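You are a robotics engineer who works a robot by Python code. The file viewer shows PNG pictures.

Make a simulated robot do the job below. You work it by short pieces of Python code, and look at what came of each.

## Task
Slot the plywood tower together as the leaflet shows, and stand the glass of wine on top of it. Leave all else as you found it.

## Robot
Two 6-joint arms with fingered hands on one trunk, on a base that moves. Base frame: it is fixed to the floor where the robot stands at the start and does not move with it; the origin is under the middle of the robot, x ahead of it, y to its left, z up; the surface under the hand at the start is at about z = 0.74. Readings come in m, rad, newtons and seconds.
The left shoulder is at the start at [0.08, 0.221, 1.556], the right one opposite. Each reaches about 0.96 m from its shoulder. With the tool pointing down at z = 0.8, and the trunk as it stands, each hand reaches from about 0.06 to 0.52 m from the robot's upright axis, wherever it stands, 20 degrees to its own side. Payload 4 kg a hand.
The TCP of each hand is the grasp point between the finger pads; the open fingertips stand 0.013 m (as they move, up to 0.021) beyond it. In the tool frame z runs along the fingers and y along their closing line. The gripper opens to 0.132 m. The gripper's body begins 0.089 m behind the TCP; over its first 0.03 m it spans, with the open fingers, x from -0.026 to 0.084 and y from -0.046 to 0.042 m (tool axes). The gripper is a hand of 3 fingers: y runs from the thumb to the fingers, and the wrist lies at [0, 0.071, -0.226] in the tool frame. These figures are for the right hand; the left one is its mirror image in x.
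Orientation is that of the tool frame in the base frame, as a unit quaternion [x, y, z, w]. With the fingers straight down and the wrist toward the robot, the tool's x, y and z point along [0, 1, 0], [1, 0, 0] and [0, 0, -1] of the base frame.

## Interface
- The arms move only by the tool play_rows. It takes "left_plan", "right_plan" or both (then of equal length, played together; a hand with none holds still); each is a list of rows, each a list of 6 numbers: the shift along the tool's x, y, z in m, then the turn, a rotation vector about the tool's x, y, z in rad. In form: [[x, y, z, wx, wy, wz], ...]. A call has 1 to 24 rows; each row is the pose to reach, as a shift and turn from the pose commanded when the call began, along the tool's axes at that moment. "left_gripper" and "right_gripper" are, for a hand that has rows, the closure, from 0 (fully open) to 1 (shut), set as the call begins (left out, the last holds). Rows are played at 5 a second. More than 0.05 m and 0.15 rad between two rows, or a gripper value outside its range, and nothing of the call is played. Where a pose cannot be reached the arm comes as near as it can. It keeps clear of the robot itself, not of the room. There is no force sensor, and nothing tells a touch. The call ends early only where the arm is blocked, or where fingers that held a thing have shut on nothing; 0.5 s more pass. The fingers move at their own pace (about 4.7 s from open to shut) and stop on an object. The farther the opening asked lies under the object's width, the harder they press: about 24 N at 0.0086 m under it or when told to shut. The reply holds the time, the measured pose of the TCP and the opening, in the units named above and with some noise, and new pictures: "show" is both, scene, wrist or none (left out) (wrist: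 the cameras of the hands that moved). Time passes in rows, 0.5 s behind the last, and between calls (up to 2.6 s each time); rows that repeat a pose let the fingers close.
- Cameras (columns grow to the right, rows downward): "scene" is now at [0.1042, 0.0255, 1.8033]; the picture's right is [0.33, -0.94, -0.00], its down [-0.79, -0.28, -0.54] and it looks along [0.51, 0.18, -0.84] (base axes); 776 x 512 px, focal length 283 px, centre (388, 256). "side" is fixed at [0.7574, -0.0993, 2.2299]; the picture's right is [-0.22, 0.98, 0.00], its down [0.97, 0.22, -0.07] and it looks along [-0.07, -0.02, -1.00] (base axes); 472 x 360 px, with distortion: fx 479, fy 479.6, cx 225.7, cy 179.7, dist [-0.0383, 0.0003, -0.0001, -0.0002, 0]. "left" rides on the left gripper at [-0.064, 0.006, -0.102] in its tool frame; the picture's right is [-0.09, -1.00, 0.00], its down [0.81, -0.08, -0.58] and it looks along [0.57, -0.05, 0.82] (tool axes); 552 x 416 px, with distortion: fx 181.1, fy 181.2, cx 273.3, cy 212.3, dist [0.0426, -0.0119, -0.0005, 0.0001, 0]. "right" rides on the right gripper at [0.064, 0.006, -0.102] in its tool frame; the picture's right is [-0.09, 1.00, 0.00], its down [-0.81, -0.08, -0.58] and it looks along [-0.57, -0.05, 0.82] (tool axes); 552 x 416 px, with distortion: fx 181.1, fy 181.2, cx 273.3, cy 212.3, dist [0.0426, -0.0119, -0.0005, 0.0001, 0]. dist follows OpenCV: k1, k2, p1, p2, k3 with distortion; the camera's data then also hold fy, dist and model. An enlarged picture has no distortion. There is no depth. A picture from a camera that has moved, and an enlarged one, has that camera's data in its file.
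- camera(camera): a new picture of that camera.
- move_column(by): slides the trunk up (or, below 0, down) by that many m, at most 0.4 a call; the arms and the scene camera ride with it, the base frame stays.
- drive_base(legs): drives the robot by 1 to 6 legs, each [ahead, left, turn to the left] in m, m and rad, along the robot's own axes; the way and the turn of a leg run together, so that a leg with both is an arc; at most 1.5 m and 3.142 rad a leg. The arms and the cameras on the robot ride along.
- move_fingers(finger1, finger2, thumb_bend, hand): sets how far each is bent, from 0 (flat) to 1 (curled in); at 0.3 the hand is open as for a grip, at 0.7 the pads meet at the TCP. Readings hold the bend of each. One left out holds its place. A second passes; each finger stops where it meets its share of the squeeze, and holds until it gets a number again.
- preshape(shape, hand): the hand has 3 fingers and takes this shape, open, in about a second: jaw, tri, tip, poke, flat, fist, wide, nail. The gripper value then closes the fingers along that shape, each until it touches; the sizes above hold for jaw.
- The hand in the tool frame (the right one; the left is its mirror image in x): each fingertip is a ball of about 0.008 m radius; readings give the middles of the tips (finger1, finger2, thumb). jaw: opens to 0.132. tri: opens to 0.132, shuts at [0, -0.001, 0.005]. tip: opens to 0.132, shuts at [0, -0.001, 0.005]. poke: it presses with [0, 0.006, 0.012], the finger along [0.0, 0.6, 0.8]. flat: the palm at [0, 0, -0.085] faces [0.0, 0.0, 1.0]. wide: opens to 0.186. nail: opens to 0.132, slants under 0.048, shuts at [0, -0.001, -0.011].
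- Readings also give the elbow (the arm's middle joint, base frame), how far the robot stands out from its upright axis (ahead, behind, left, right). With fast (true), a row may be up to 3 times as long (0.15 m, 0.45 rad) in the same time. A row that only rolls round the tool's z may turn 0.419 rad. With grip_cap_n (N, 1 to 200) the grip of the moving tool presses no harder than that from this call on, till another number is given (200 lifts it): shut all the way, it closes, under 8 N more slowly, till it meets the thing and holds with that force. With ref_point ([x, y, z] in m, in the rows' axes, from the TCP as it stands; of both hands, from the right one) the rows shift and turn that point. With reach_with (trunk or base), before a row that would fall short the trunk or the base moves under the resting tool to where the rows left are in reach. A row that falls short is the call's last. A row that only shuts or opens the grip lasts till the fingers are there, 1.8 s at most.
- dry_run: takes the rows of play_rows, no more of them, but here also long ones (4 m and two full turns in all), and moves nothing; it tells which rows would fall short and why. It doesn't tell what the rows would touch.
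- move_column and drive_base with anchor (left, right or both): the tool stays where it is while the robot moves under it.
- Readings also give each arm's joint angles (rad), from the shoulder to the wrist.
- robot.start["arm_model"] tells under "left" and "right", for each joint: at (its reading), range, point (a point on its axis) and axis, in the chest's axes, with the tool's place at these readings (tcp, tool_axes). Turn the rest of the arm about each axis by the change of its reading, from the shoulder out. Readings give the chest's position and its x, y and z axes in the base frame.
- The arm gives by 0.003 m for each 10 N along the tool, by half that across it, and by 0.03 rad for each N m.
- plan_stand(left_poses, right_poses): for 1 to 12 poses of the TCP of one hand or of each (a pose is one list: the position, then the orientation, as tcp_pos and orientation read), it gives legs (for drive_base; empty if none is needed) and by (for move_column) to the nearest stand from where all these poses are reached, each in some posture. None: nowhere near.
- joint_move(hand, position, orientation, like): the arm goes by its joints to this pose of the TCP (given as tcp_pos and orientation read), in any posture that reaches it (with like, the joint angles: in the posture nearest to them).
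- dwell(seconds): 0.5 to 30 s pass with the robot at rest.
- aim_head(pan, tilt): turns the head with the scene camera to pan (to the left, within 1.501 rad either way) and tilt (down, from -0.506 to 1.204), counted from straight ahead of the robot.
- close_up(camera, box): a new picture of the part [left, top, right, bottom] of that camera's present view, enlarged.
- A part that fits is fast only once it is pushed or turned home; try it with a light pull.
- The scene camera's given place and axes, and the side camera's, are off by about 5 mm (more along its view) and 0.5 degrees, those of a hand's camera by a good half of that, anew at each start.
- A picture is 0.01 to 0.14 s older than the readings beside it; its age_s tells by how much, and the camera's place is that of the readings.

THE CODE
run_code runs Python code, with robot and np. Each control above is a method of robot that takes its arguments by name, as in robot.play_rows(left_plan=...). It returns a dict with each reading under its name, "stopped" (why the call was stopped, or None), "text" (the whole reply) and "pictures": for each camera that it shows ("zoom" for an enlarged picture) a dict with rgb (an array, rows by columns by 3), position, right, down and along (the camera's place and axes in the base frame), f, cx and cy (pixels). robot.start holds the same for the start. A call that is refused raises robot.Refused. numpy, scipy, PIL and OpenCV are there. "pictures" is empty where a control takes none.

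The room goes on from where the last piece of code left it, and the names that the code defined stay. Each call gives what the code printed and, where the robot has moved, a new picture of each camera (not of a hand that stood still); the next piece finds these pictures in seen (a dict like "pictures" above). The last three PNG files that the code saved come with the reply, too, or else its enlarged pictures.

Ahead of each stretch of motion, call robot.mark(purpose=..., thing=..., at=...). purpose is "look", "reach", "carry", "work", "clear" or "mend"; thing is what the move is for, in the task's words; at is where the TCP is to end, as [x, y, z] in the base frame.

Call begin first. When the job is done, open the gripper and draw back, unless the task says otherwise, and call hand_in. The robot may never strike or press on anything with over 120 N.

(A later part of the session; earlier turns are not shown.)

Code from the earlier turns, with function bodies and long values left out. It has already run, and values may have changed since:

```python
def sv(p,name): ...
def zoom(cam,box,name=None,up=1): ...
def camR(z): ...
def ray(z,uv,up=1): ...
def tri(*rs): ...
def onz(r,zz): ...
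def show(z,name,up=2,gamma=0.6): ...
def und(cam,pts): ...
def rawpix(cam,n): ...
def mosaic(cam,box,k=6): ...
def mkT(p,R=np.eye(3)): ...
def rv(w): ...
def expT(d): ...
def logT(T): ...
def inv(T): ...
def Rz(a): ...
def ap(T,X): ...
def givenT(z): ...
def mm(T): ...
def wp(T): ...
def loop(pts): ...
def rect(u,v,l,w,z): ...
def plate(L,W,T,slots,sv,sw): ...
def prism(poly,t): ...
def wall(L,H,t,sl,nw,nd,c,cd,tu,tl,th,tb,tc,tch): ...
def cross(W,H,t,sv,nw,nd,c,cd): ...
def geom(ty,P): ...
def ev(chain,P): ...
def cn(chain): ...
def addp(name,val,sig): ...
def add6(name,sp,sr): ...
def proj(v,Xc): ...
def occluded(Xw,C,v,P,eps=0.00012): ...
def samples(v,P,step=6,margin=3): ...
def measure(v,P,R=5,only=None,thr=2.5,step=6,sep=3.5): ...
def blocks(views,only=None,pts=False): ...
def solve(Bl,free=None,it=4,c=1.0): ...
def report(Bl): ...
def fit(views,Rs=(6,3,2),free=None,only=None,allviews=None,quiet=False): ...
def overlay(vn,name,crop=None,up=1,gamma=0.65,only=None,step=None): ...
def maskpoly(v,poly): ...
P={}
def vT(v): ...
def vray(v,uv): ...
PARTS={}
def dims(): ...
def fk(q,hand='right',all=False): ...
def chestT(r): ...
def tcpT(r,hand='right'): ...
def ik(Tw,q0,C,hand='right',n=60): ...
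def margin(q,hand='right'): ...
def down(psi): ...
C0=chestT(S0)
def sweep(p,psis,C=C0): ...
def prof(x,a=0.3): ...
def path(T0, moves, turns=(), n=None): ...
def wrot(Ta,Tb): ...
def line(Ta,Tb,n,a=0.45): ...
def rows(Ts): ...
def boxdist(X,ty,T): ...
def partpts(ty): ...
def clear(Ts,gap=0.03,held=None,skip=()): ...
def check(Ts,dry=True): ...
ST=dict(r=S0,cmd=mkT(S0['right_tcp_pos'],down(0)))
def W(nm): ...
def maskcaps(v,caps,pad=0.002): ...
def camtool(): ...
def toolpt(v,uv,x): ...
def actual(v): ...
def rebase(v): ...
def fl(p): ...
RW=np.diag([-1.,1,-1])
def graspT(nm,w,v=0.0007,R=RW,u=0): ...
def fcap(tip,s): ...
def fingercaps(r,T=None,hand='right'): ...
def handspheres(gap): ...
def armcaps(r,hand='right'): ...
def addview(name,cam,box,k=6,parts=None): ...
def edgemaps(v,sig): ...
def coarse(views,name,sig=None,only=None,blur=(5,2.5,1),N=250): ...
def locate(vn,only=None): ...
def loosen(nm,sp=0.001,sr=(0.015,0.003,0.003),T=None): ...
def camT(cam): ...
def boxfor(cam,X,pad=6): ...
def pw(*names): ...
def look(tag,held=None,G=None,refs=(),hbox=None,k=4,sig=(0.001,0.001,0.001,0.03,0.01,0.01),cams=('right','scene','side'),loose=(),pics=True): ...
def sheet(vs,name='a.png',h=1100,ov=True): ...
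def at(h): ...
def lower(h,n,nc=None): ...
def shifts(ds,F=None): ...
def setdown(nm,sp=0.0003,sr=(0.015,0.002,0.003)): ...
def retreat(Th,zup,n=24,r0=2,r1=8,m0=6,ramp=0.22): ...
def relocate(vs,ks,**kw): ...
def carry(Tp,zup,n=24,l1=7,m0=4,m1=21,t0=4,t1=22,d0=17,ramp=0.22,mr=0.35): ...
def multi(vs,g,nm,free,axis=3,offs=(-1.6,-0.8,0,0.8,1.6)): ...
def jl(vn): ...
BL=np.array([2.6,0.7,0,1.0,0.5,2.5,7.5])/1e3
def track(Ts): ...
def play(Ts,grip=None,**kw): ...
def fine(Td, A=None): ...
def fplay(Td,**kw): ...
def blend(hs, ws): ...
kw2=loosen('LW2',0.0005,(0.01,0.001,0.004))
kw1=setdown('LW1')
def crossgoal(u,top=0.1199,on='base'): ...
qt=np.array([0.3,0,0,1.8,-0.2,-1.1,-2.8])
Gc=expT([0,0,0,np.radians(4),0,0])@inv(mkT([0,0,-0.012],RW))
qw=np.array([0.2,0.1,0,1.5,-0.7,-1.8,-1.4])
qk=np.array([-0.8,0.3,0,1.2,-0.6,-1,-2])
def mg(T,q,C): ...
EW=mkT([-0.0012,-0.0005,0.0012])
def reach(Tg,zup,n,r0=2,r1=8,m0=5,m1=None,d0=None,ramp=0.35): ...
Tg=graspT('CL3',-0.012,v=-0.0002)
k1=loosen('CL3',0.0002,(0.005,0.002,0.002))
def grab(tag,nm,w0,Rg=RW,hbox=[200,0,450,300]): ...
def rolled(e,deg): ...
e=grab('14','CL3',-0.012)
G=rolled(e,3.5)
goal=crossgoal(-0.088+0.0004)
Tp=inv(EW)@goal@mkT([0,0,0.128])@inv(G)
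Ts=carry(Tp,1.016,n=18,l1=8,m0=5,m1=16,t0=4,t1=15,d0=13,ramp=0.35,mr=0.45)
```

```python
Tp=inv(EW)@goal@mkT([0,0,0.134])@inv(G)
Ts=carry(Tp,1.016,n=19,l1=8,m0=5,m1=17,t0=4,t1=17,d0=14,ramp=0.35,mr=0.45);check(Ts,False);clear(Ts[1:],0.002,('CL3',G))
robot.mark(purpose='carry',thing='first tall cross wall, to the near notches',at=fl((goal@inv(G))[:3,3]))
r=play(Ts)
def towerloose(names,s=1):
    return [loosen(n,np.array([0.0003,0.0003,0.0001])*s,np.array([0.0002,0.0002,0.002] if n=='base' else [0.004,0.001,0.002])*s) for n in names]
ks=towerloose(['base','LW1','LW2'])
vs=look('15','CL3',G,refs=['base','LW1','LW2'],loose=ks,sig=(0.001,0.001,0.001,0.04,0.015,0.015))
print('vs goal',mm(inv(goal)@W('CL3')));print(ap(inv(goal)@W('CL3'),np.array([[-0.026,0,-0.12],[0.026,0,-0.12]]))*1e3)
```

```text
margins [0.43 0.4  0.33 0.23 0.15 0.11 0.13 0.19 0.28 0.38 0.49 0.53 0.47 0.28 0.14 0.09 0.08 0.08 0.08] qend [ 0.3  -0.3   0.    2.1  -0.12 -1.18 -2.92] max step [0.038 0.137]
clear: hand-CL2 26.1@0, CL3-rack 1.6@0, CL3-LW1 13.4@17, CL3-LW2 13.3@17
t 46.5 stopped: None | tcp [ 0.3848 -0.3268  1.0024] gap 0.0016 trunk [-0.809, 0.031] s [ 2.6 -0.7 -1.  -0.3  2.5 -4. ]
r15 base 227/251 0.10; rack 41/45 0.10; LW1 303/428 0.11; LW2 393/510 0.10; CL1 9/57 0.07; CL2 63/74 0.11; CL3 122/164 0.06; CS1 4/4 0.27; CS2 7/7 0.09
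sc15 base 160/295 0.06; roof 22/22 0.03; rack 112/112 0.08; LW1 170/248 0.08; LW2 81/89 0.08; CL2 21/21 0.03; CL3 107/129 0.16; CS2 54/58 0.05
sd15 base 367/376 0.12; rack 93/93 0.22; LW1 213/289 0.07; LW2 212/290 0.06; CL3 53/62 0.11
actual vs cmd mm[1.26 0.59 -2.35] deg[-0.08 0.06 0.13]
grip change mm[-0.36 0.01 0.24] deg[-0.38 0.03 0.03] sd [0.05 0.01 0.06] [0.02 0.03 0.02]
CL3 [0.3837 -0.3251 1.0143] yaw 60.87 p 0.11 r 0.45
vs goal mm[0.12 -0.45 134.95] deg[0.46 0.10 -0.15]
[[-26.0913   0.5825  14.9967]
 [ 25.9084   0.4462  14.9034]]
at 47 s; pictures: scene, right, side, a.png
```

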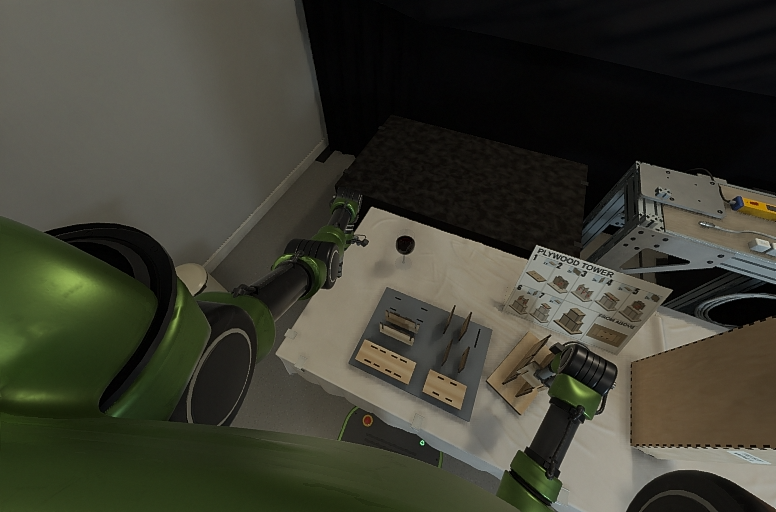

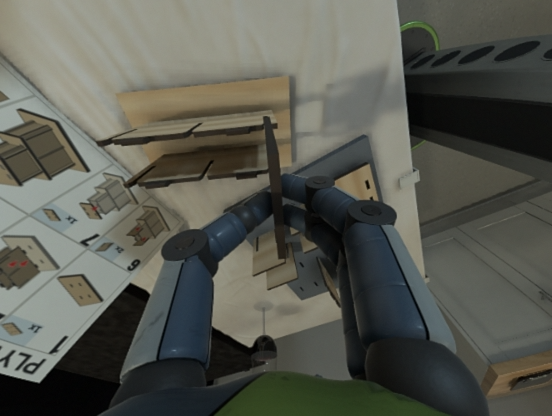

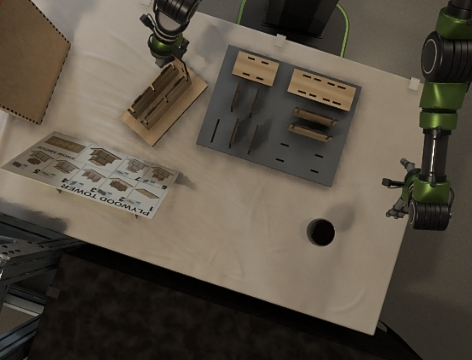

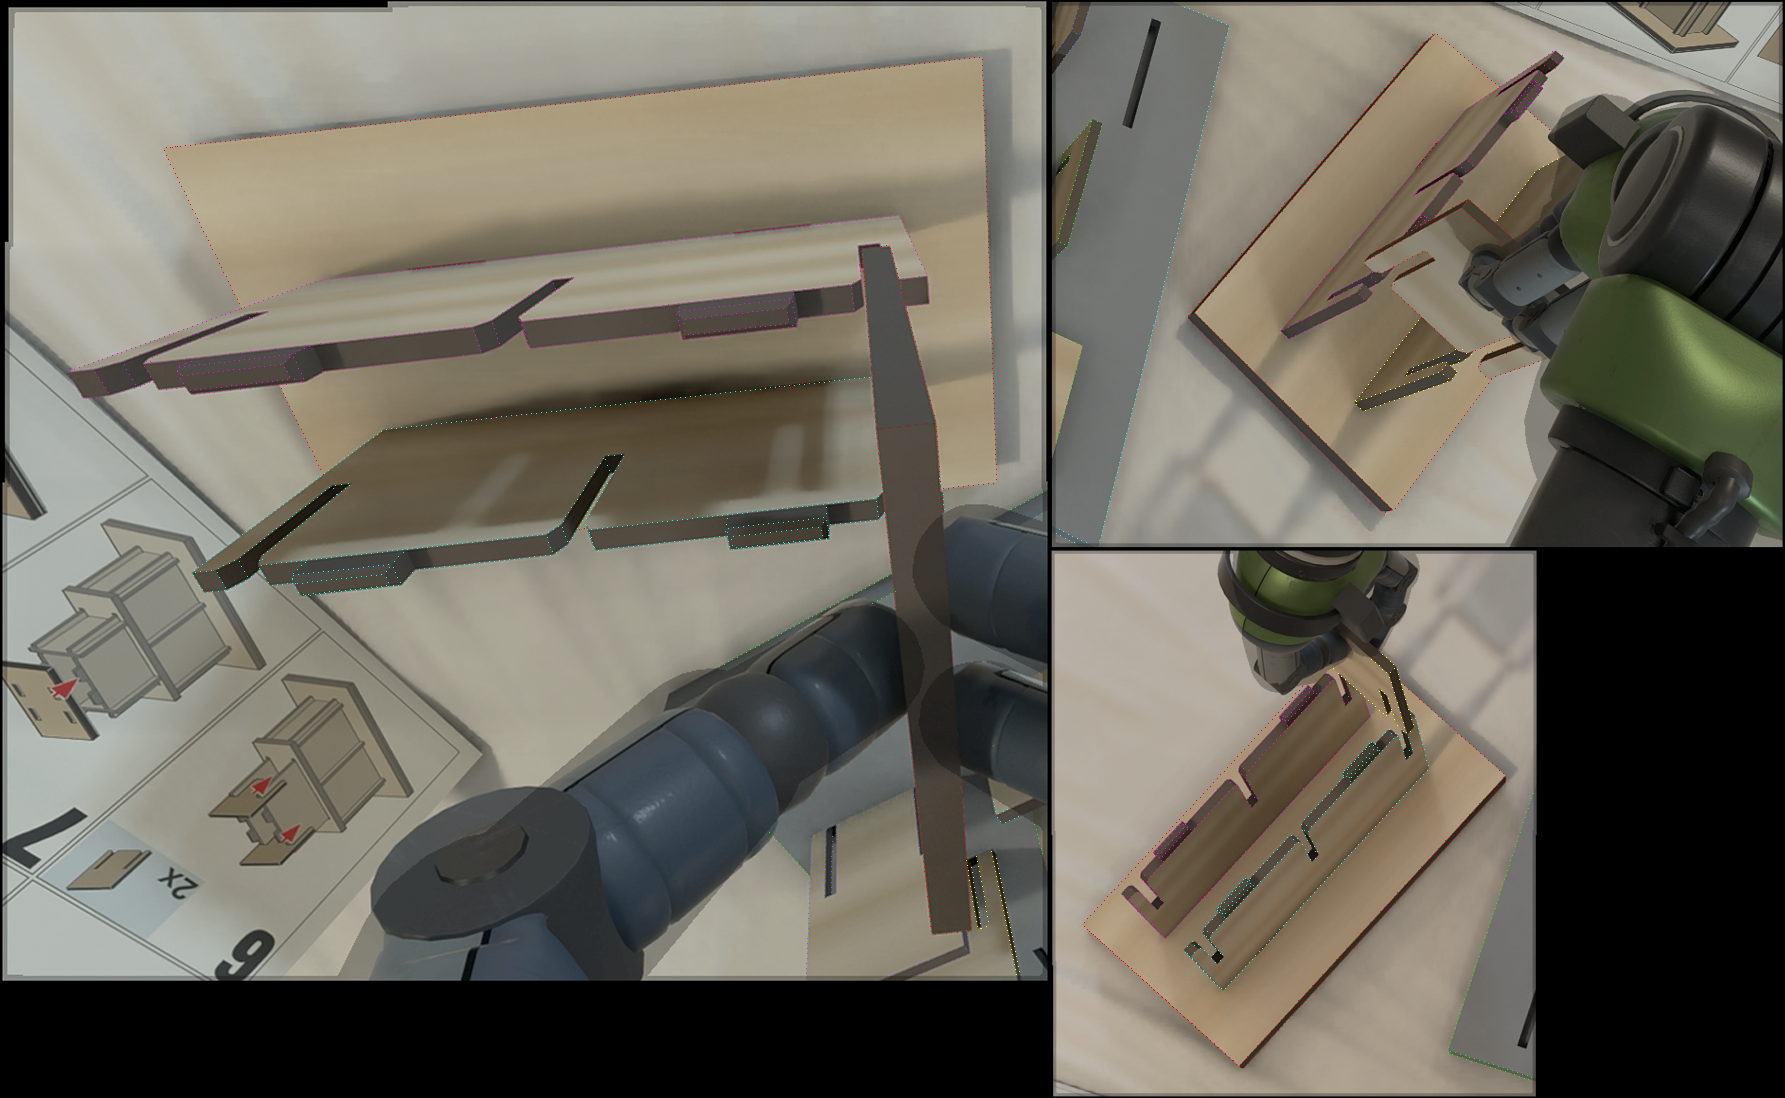

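```python
goal=crossgoal(-0.088+0.0004)
def stroke(h1,n,nc=3,a=0.3):
    h0=(inv(goal)@ST['A']@ST['G'])[2,3];i=np.arange(1,n+1)
    return blend(h0+(h1-h0)*prof(i/n,a),prof(i/nc,0.3))
robot.mark(purpose='work',thing='first tall cross wall, slid down the notches',at=fl(at(0)[:3,3]))
r=fplay(stroke(0.028,14))
ks=towerloose(['base','LW1','LW2'])
vs=look('16','CL3',ST['G'],refs=['base','LW1','LW2'],loose=ks,sig=(0.0005,0.0005,0.0005,0.01,0.01,0.01))
goal=crossgoal(-0.088+0.0004);print('base moved',mm(expT(P[ks[0]])));print('vs goal',mm(inv(goal)@W('CL3')));print(ap(inv(goal)@ST['A'],np.array(r['right_fingertips']))*1e3)
```

```text
t 49.7 stopped: None | tcp [ 0.3848 -0.3251  0.8955] gap 0.0016 trunk [-0.809, 0.031] s [ 2.6  0.7 -1.  -0.5  2.5  6. ]
r16 base 278/306 0.16; rack 15/16 0.26; LW1 454/546 0.13; LW2 733/951 0.13; CL2 19/21 0.18; CL3 148/176 0.12; CS2 40/43 0.09
sc16 base 136/270 0.04; roof 23/23 0.03; rack 110/110 0.07; LW1 138/246 0.05; LW2 84/111 0.10; CL2 21/21 0.08; CL3 65/78 0.15; CS2 55/59 0.09
sd16 base 360/361 0.14; rack 92/92 0.27; LW1 216/279 0.08; LW2 163/213 0.08; CL3 37/42 0.06
actual vs cmd mm[-1.34 0.50 -0.41] deg[0.01 -0.46 0.10]
grip change mm[0.03 -0.11 -0.12] deg[0.20 0.60 -0.03] sd [0.06 0.01 0.06] [0.02 0.04 0.02]
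CL3 [0.3836 -0.3236 0.9079] yaw 60.92 p 0.15 r -0.22
base moved mm[0.01 0.03 0.01] deg[-0.00 -0.00 0.00]
vs goal mm[1.32 0.42 28.55] deg[-0.21 0.14 -0.07]
[[-10.9844   8.6406  10.4174]
 [ 13.0005   7.4297  11.5064]
 [  1.914   -9.927   11.6555]]
at 50 s; pictures: scene, right, side, a.png
```

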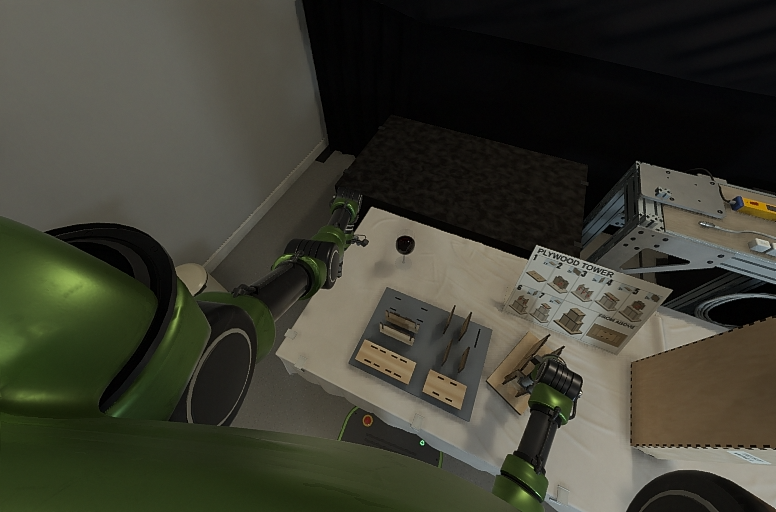

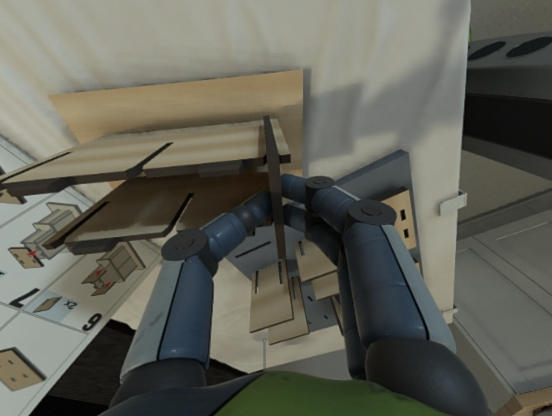

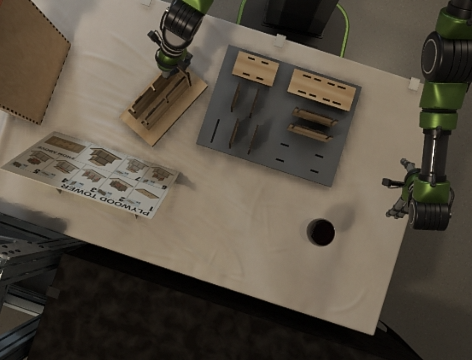

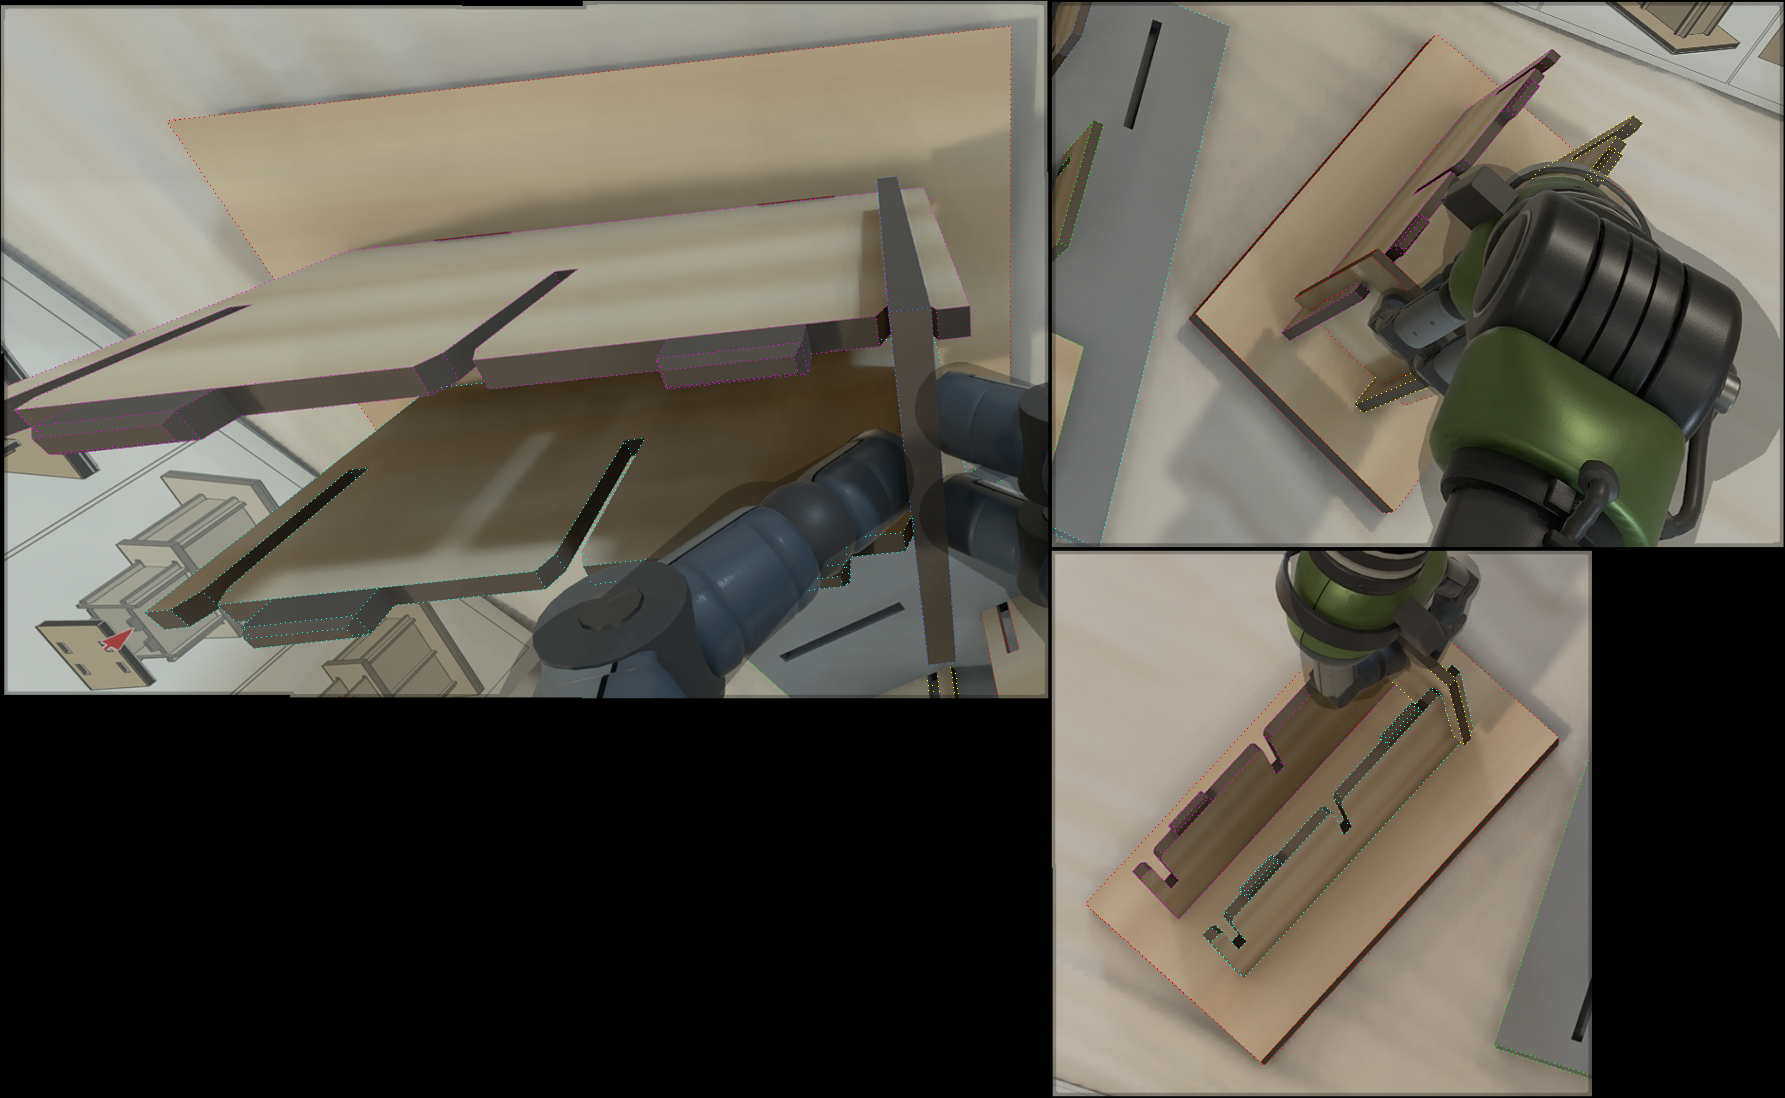

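```python
BL[6]=0.003;ST['s']=np.clip(ST['s'],-BL,BL)
r=fplay(stroke(-0.0022,7,a=0.4))
ks=towerloose(['base','LW1','LW2'])
vs=look('17','CL3',ST['G'],refs=['base','LW1','LW2'],loose=ks,sig=(0.0005,0.0005,0.001,0.01,0.01,0.01),k=3)
def tower(*names):
    for n in names:print(' ',n,wp(inv(W('base'))@W(n)))
goal=crossgoal(-0.088+0.0004);print('base moved',mm(expT(P[ks[0]])));print('vs goal',mm(inv(goal)@W('CL3')));tower('LW1','LW2')
```

```text
t 51.4 stopped: None | tcp [ 0.3851 -0.3258  0.8665] gap 0.0016 trunk [-0.809, 0.031] s [ 2.6  0.7 -1.  -0.5  2.5  3. ]
r17 base 228/253 0.12; rack 19/21 0.13; LW1 428/544 0.13; LW2 585/646 0.13; CL1 7/32 0.13; CL2 98/103 0.12; CL3 99/119 0.18; CS2 43/55 0.09
sc17 base 139/269 0.04; roof 24/24 0.06; rack 111/111 0.07; LW1 153/239 0.07; LW2 83/113 0.08; CL2 23/24 0.04; CL3 54/61 0.11; CS2 56/60 0.07
sd17 base 362/363 0.12; rack 92/92 0.14; LW1 215/279 0.10; LW2 164/213 0.10; CL3 31/34 0.07
actual vs cmd mm[-0.30 -0.30 -1.57] deg[0.20 0.11 0.07]
grip change mm[-0.04 0.07 -0.08] deg[-0.18 -0.14 -0.07] sd [0.06 0.02 0.07] [0.03 0.06 0.03]
CL3 [0.3838 -0.3249 0.8788] yaw 60.99 p -0.02 r -0.03
base moved mm[0.00 -0.04 0.00] deg[-0.00 -0.00 -0.01]
vs goal mm[0.32 -0.33 -0.56] deg[-0.01 -0.03 0.01]
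  LW1 [0.0004 0.0262 0.0001] yaw 0.00 p 0.01 r 0.02
  LW2 [0.0004 -0.0258 0.0000] yaw 0.00 p 0.02 r 0.01
at 51 s; pictures: scene, right, side, a.png
```

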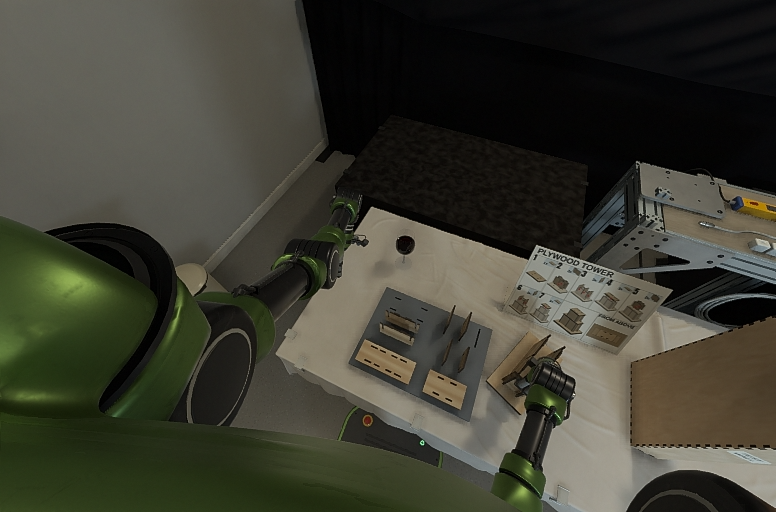

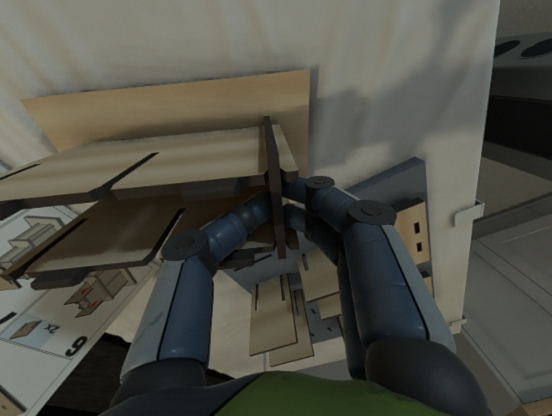

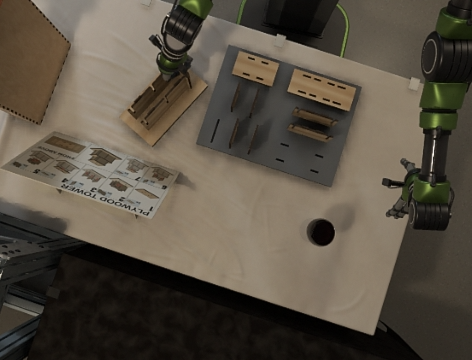

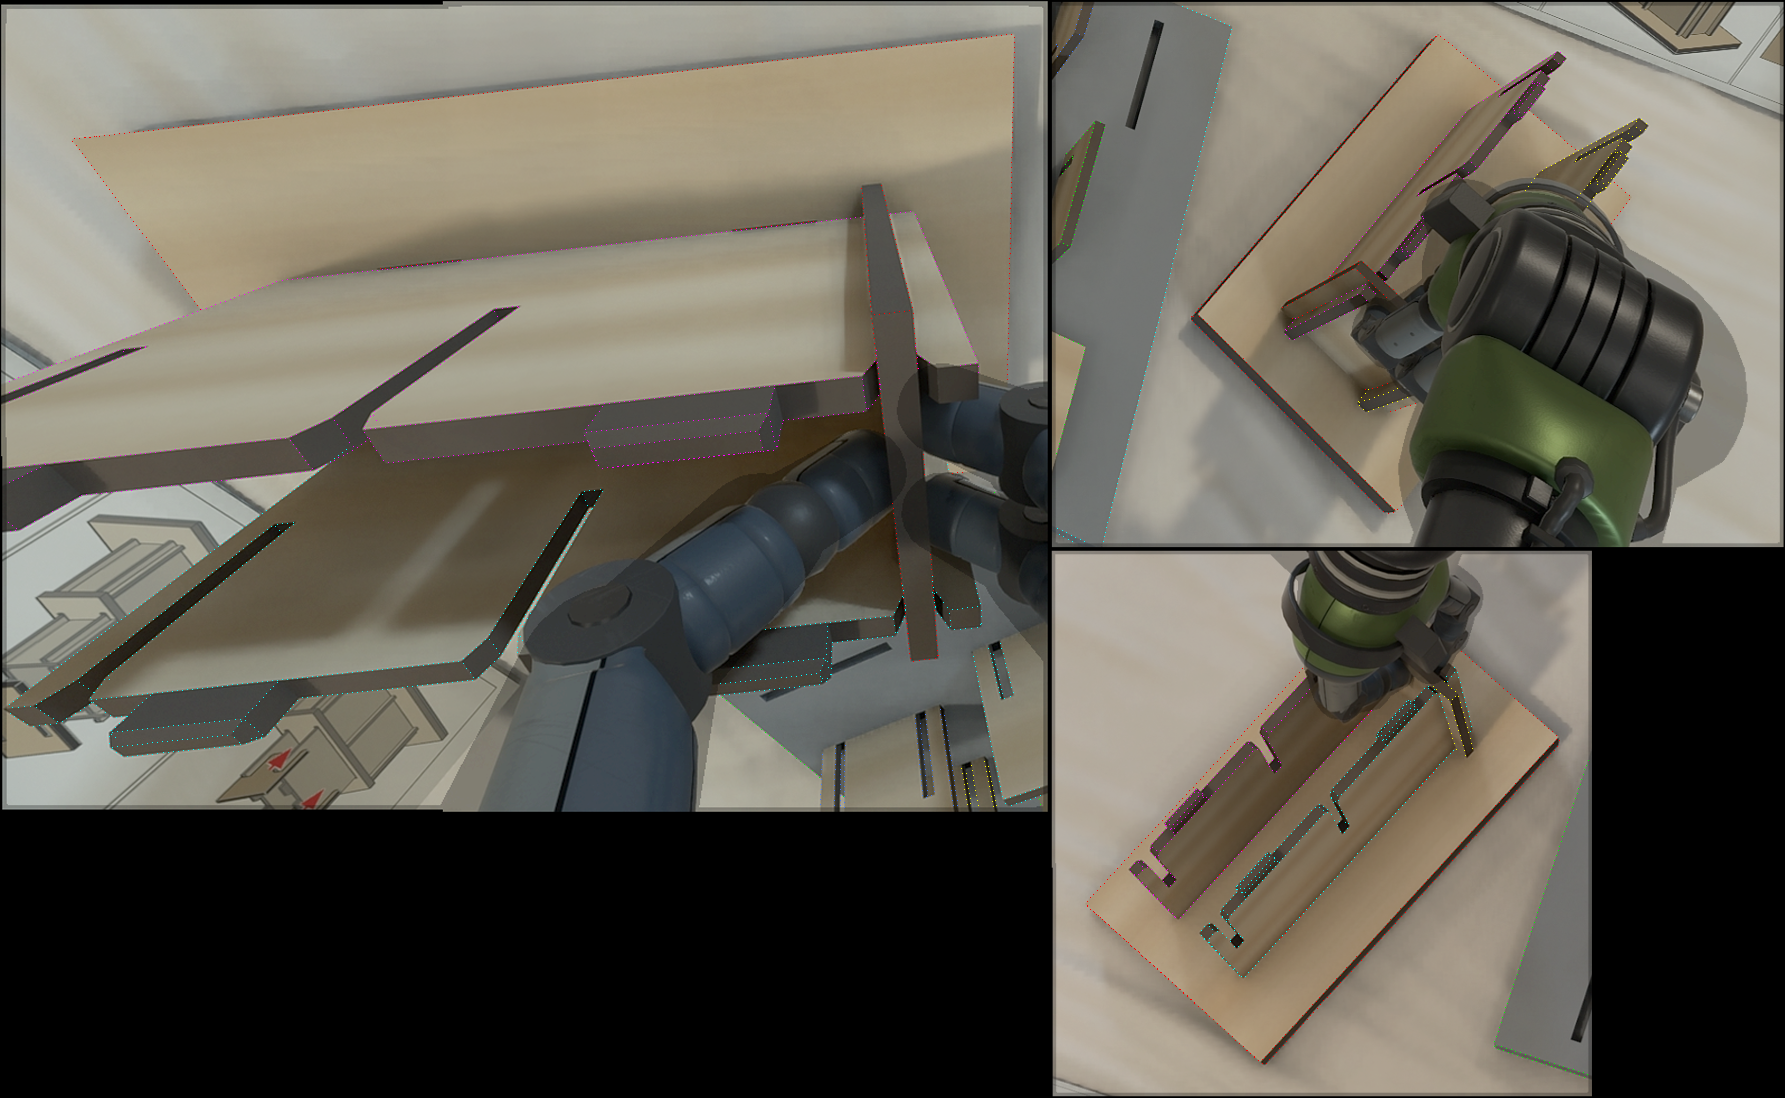

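```python
fit(['r15','sc15','sd15','r16'],(2,2),free=['HcL','ndcL'],only=['CL3'],quiet=True);print(P['HcL'],P['ndcL'])
P['HcS']=P['HcL']-0.03;P['ndcS']=P['ndcL']-0.015
setdown('CL3')
def safe(Ts,gap,held=None,lim=0.002,start=0):
    S=handspheres(gap);worst=(9,'')
    for i,T in enumerate(Ts):
        if i<start: continue
        sets=[(ap(T,S[:,:3]),S[:,3])]+([(ap(T@held[1],partpts(PARTS[held[0]][0])),0)] if held else [])
        for X,rr in sets:
            for nm,(ty,ch) in PARTS.items():
                if held and nm==held[0]:continue
                worst=min(worst,((boxdist(X,ty,ev(ch,P))-rr).min(),nm+'@%d'%i))
    assert worst[0]>lim,worst
Tg=graspT('CL2',-0.012,v=-0.0008)
Ts=reach(Tg,0.928,21,m1=18,d0=15);check(Ts,False);clear(Ts,0.02);safe(Ts,0.02,start=5,lim=0.004)
robot.mark(purpose='reach',thing='second tall cross wall',at=fl(Tg[:3,3]))
r=play(Ts,0.84)
k1=loosen('CL2',0.0002,(0.005,0.002,0.002));ks=towerloose(['base','LW1','LW2','CL3'])
vs=look('18',refs=['CL2','base','LW1','LW2'],hbox=[100,0,450,300],loose=[k1]+ks,k=3)
print('hand vs grasp',mm(inv(Tg)@ST['A']));tower('LW1','LW2','CL3')
```

```text
[0.1194] [0.0599]
margins [0.14 0.14 0.14 0.14 0.13 0.13 0.2  0.36 0.59 0.76 0.68 0.56 0.44 0.34 0.26 0.22 0.24 0.3  0.36 0.4  0.41] qend [-0.35  0.35  0.    0.92 -0.62 -1.6  -1.05] max step [0.033 0.137]
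clear: hand-LW1 2.6@3, hand-LW2 4.1@3, hand-CL3 4.0@3, hand-CL2 5.8@20, hand-CL1 14.3@20
t 55.9 stopped: None | tcp [ 0.5215 -0.1275  0.856 ] gap 0.0207 trunk [-0.809, 0.031] s [-2.6  0.7 -1.   0.5  2.5  3. ]
r18 base 152/175 0.49; rack 157/158 0.10; CL1 152/155 0.25; CL2 147/210 0.10; CS1 85/90 0.22; CS2 108/115 0.10
sc18 base 78/140 0.10; roof 90/90 0.04; rack 55/55 0.11; LW1 130/209 0.06; LW2 169/219 0.05; CL1 31/42 0.15; CL2 16/24 0.04; CL3 2/10 0.45; CS1 29/36 0.09; CS2 28/30 0.10
sd18 base 399/400 0.14; roof 53/53 0.14; rack 163/163 0.09; LW1 219/282 0.06; LW2 215/286 0.11; CL2 10/13 0.29; CL3 73/88 0.07; CS2 61/73 0.19
actual vs cmd mm[1.14 0.78 -1.65] deg[0.20 0.17 0.02]
hand vs grasp mm[-0.01 1.38 -0.44] deg[0.20 0.17 0.02]
  LW1 [0.0004 0.0262 0.0000] yaw 0.02 p 0.00 r 0.05
  LW2 [0.0005 -0.0259 0.0000] yaw 0.02 p 0.01 r 0.03
  CL3 [-0.0873 0.0002 0.1193] yaw 89.97 p -0.04 r -0.08
at 56 s; pictures: scene, right, side, a.png
```

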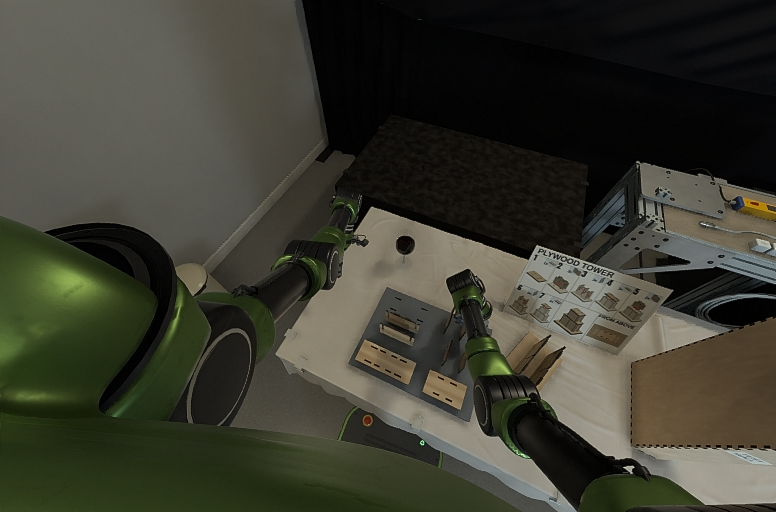

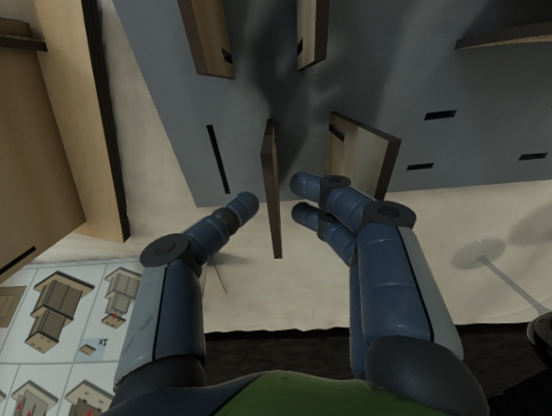

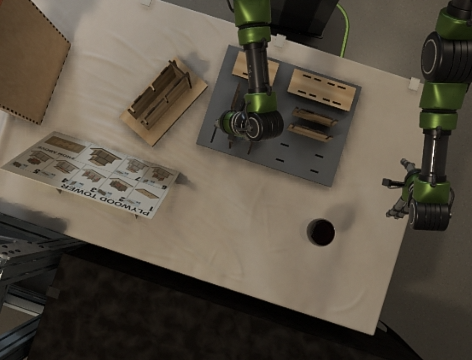

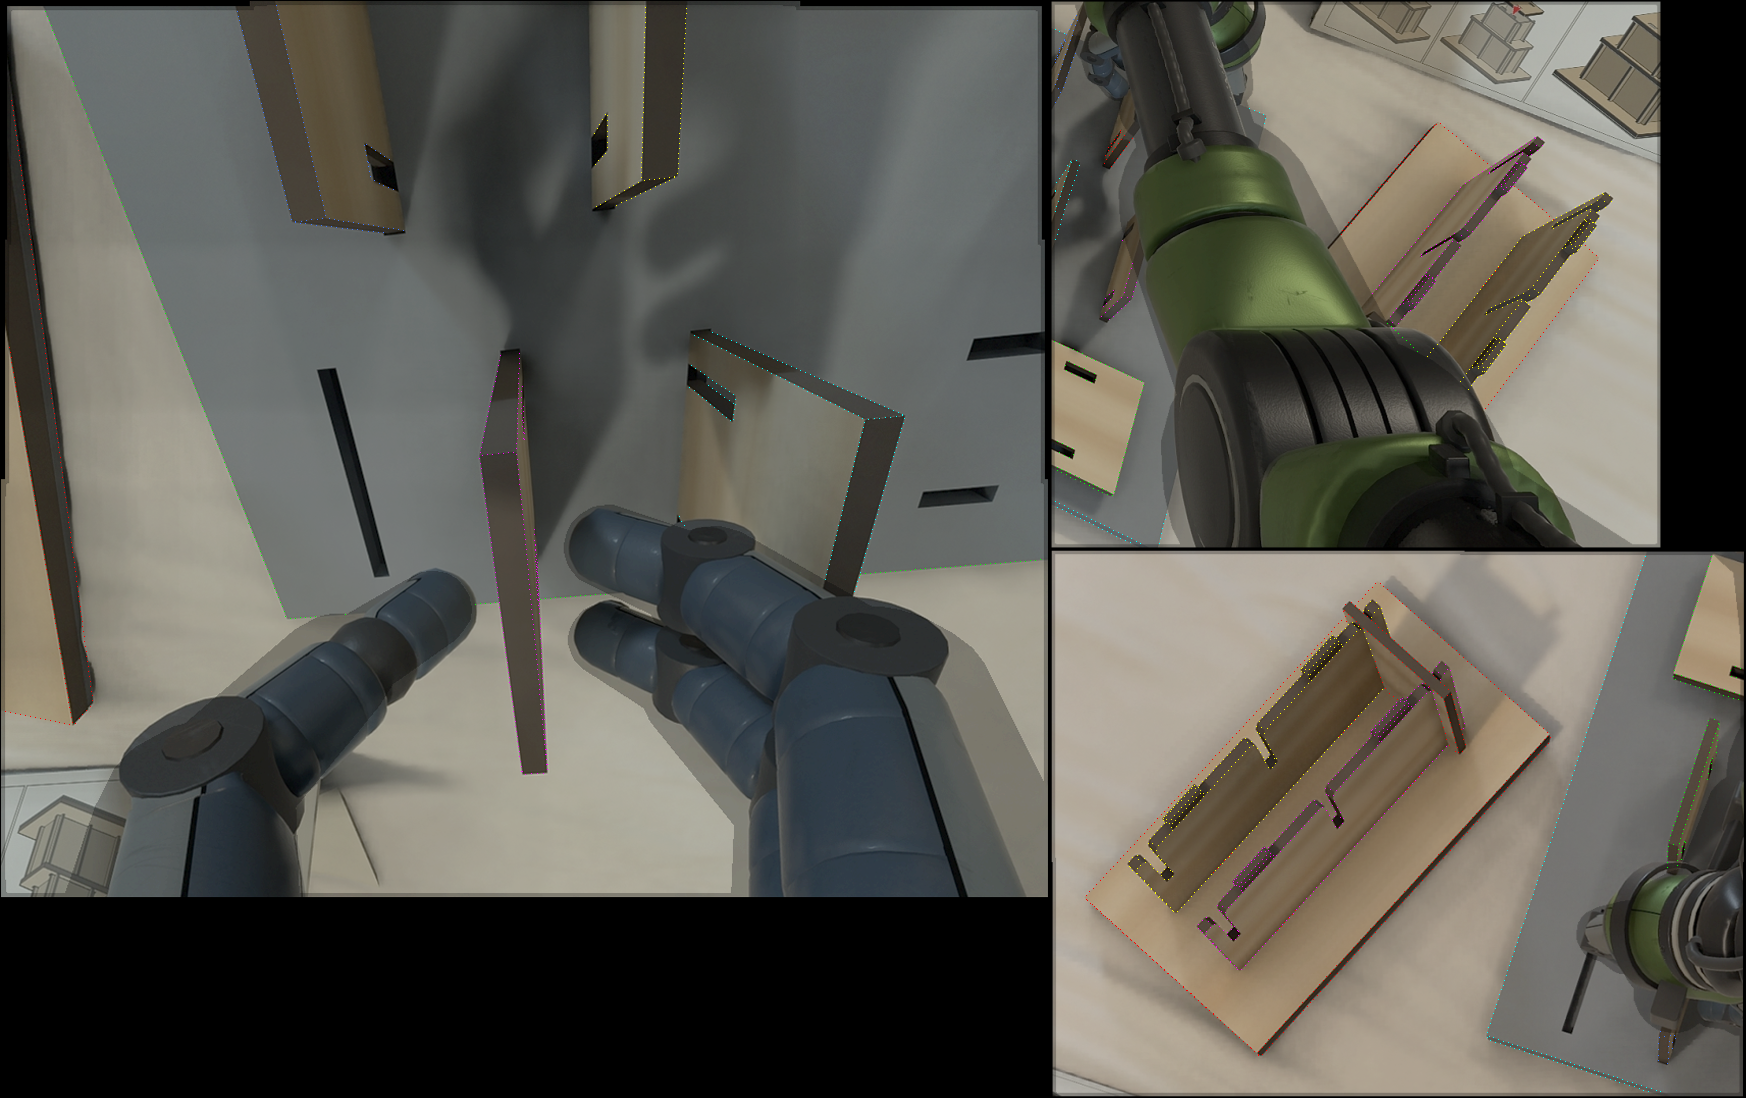

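```python
def grab(tag,nm,w0,Rg=RW,hbox=[200,0,450,300],vy=0.0012):
    ey=logT(inv(ST['A'])@W(nm)@mkT([0,0,w0],Rg))[1]-vy
    D=mkT([0,ey,0]) if abs(ey)>0.001 else np.eye(4)
    r=play([ST['cmd']@D]*(3 if abs(ey)>0.001 else 1),1.0);print(r['right_fingertips'])
    ST['cmd']=ST['A']@D;G0=inv(ST['cmd'])@W(nm)
    vs=look(tag,nm,G0,hbox=list(hbox),cams=('right',),sig=(0.001,0.001,0.001,0.015,0.005,0.005))
    e=logT(ST['G']@mkT([0,0,w0],Rg));print('in hand',mm(expT(e)));return e
e=grab('19','CL2',-0.012)
assert np.abs(e[:3]).max()<0.003 and np.abs(e[3:]).max()<0.04
G=rolled(e,3.1);goal=crossgoal(0.0005,0.1194)@mkT([0.0002,0,0])
ST['cmd']=ST['true'].copy();Tp=inv(EW)@goal@mkT([0,0,0.129])@inv(G)
Ts=carry(Tp,1.016,n=20,l1=8,m0=5,m1=18,t0=4,t1=17,d0=15,ramp=0.35,mr=0.45);check(Ts);clear(Ts[1:],0.002,('CL2',G));safe(Ts,0.002,('CL2',G),0.005,3)
robot.mark(purpose='carry',thing='second tall cross wall, to the middle notches',at=fl((goal@inv(G))[:3,3]))
r=play(Ts)
vs=look('20','CL2',G,refs=['base','LW1','LW2'],sig=(0.001,0.001,0.001,0.03,0.015,0.015))
print('vs goal',mm(inv(goal)@W('CL2')));print(ap(inv(goal)@W('CL2'),np.array([[-0.026,0,-0.12],[0.026,0,-0.12]]))*1e3)
```

```text
t 57.0 stopped: None | tcp [ 0.5214 -0.1309  0.8567] gap 0.0014 trunk [-0.809, 0.031] s [ 0.7 -0.7  1.  -0.5  2.5 -0.3]
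[[0.0116, 0.0078, 0.0054], [-0.0124, 0.0083, 0.0052], [-0.0002, -0.0099, 0.0037]]
r19 rack 55/55 0.49; CL1 214/222 0.21; CL2 171/210 0.05; CS1 121/126 0.24; CS2 85/91 0.11
actual vs cmd mm[0.80 0.06 0.31] deg[-0.01 -0.04 -0.05]
grip change mm[-0.39 -1.89 -0.59] deg[-0.98 0.02 0.03] sd [0.08 0.02 0.13] [0.03 0.11 0.03]
CL2 [0.5204 -0.1310 0.8683] yaw -4.98 p -0.08 r 1.02
in hand mm[-0.40 -0.69 -0.28] deg[-1.17 -0.21 -0.02]
margins [0.4  0.36 0.28 0.18 0.09 0.05 0.07 0.14 0.24 0.35 0.46 0.57 0.49 0.28 0.13 0.05 0.03 0.03 0.04 0.04] qend [ 0.34 -0.07  0.    1.88 -0.11 -1.17 -2.96] max step [0.038 0.136]
dry: every row is in reach
right fingertips at the last pose, as now bent (base frame): [[0.447, -0.374, 0.992], [0.458, -0.353, 0.992], [0.468, -0.373, 0.992]]
clear: hand-CL1 28.2@0, CL2-rack 1.6@0, CL2-CS2 39.3@2, CL2-LW1 8.2@18, CL2-LW2 8.3@18
t 61.5 stopped: None | tcp [ 0.4595 -0.3671  0.9966] gap 0.0022 trunk [-0.809, 0.031] s [ 2.6 -0.7 -1.  -0.4  2.5 -0.1]
r20 base 178/215 0.11; rack 73/84 0.09; LW1 259/391 0.10; LW2 353/460 0.11; CL1 21/38 0.17; CL2 87/261 0.11; CL3 142/152 0.13; CS2 4/6 0.26
sc20 base 176/308 0.06; rack 101/101 0.04; LW1 155/237 0.08; LW2 128/159 0.07; CL2 79/131 0.08; CL3 114/128 0.11; CS2 19/21 0.06
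sd20 base 362/363 0.13; rack 92/92 0.14; LW1 199/274 0.07; LW2 141/193 0.07; CL2 50/58 0.07; CL3 74/88 0.08
actual vs cmd mm[0.76 1.62 -1.99] deg[0.01 -0.09 0.26]
grip change mm[-0.11 0.98 -0.77] deg[1.65 0.39 0.13] sd [0.04 0.02 0.05] [0.02 0.03 0.03]
CL2 [0.4590 -0.3661 1.0096] yaw 60.60 p 0.34 r -1.68
vs goal mm[0.45 2.00 130.70] deg[-1.66 0.33 -0.37]
[[-26.2477  -1.3098  10.9006]
 [ 25.7504  -1.6542  10.6063]]
at 62 s; pictures: scene, right, side, a.png
```

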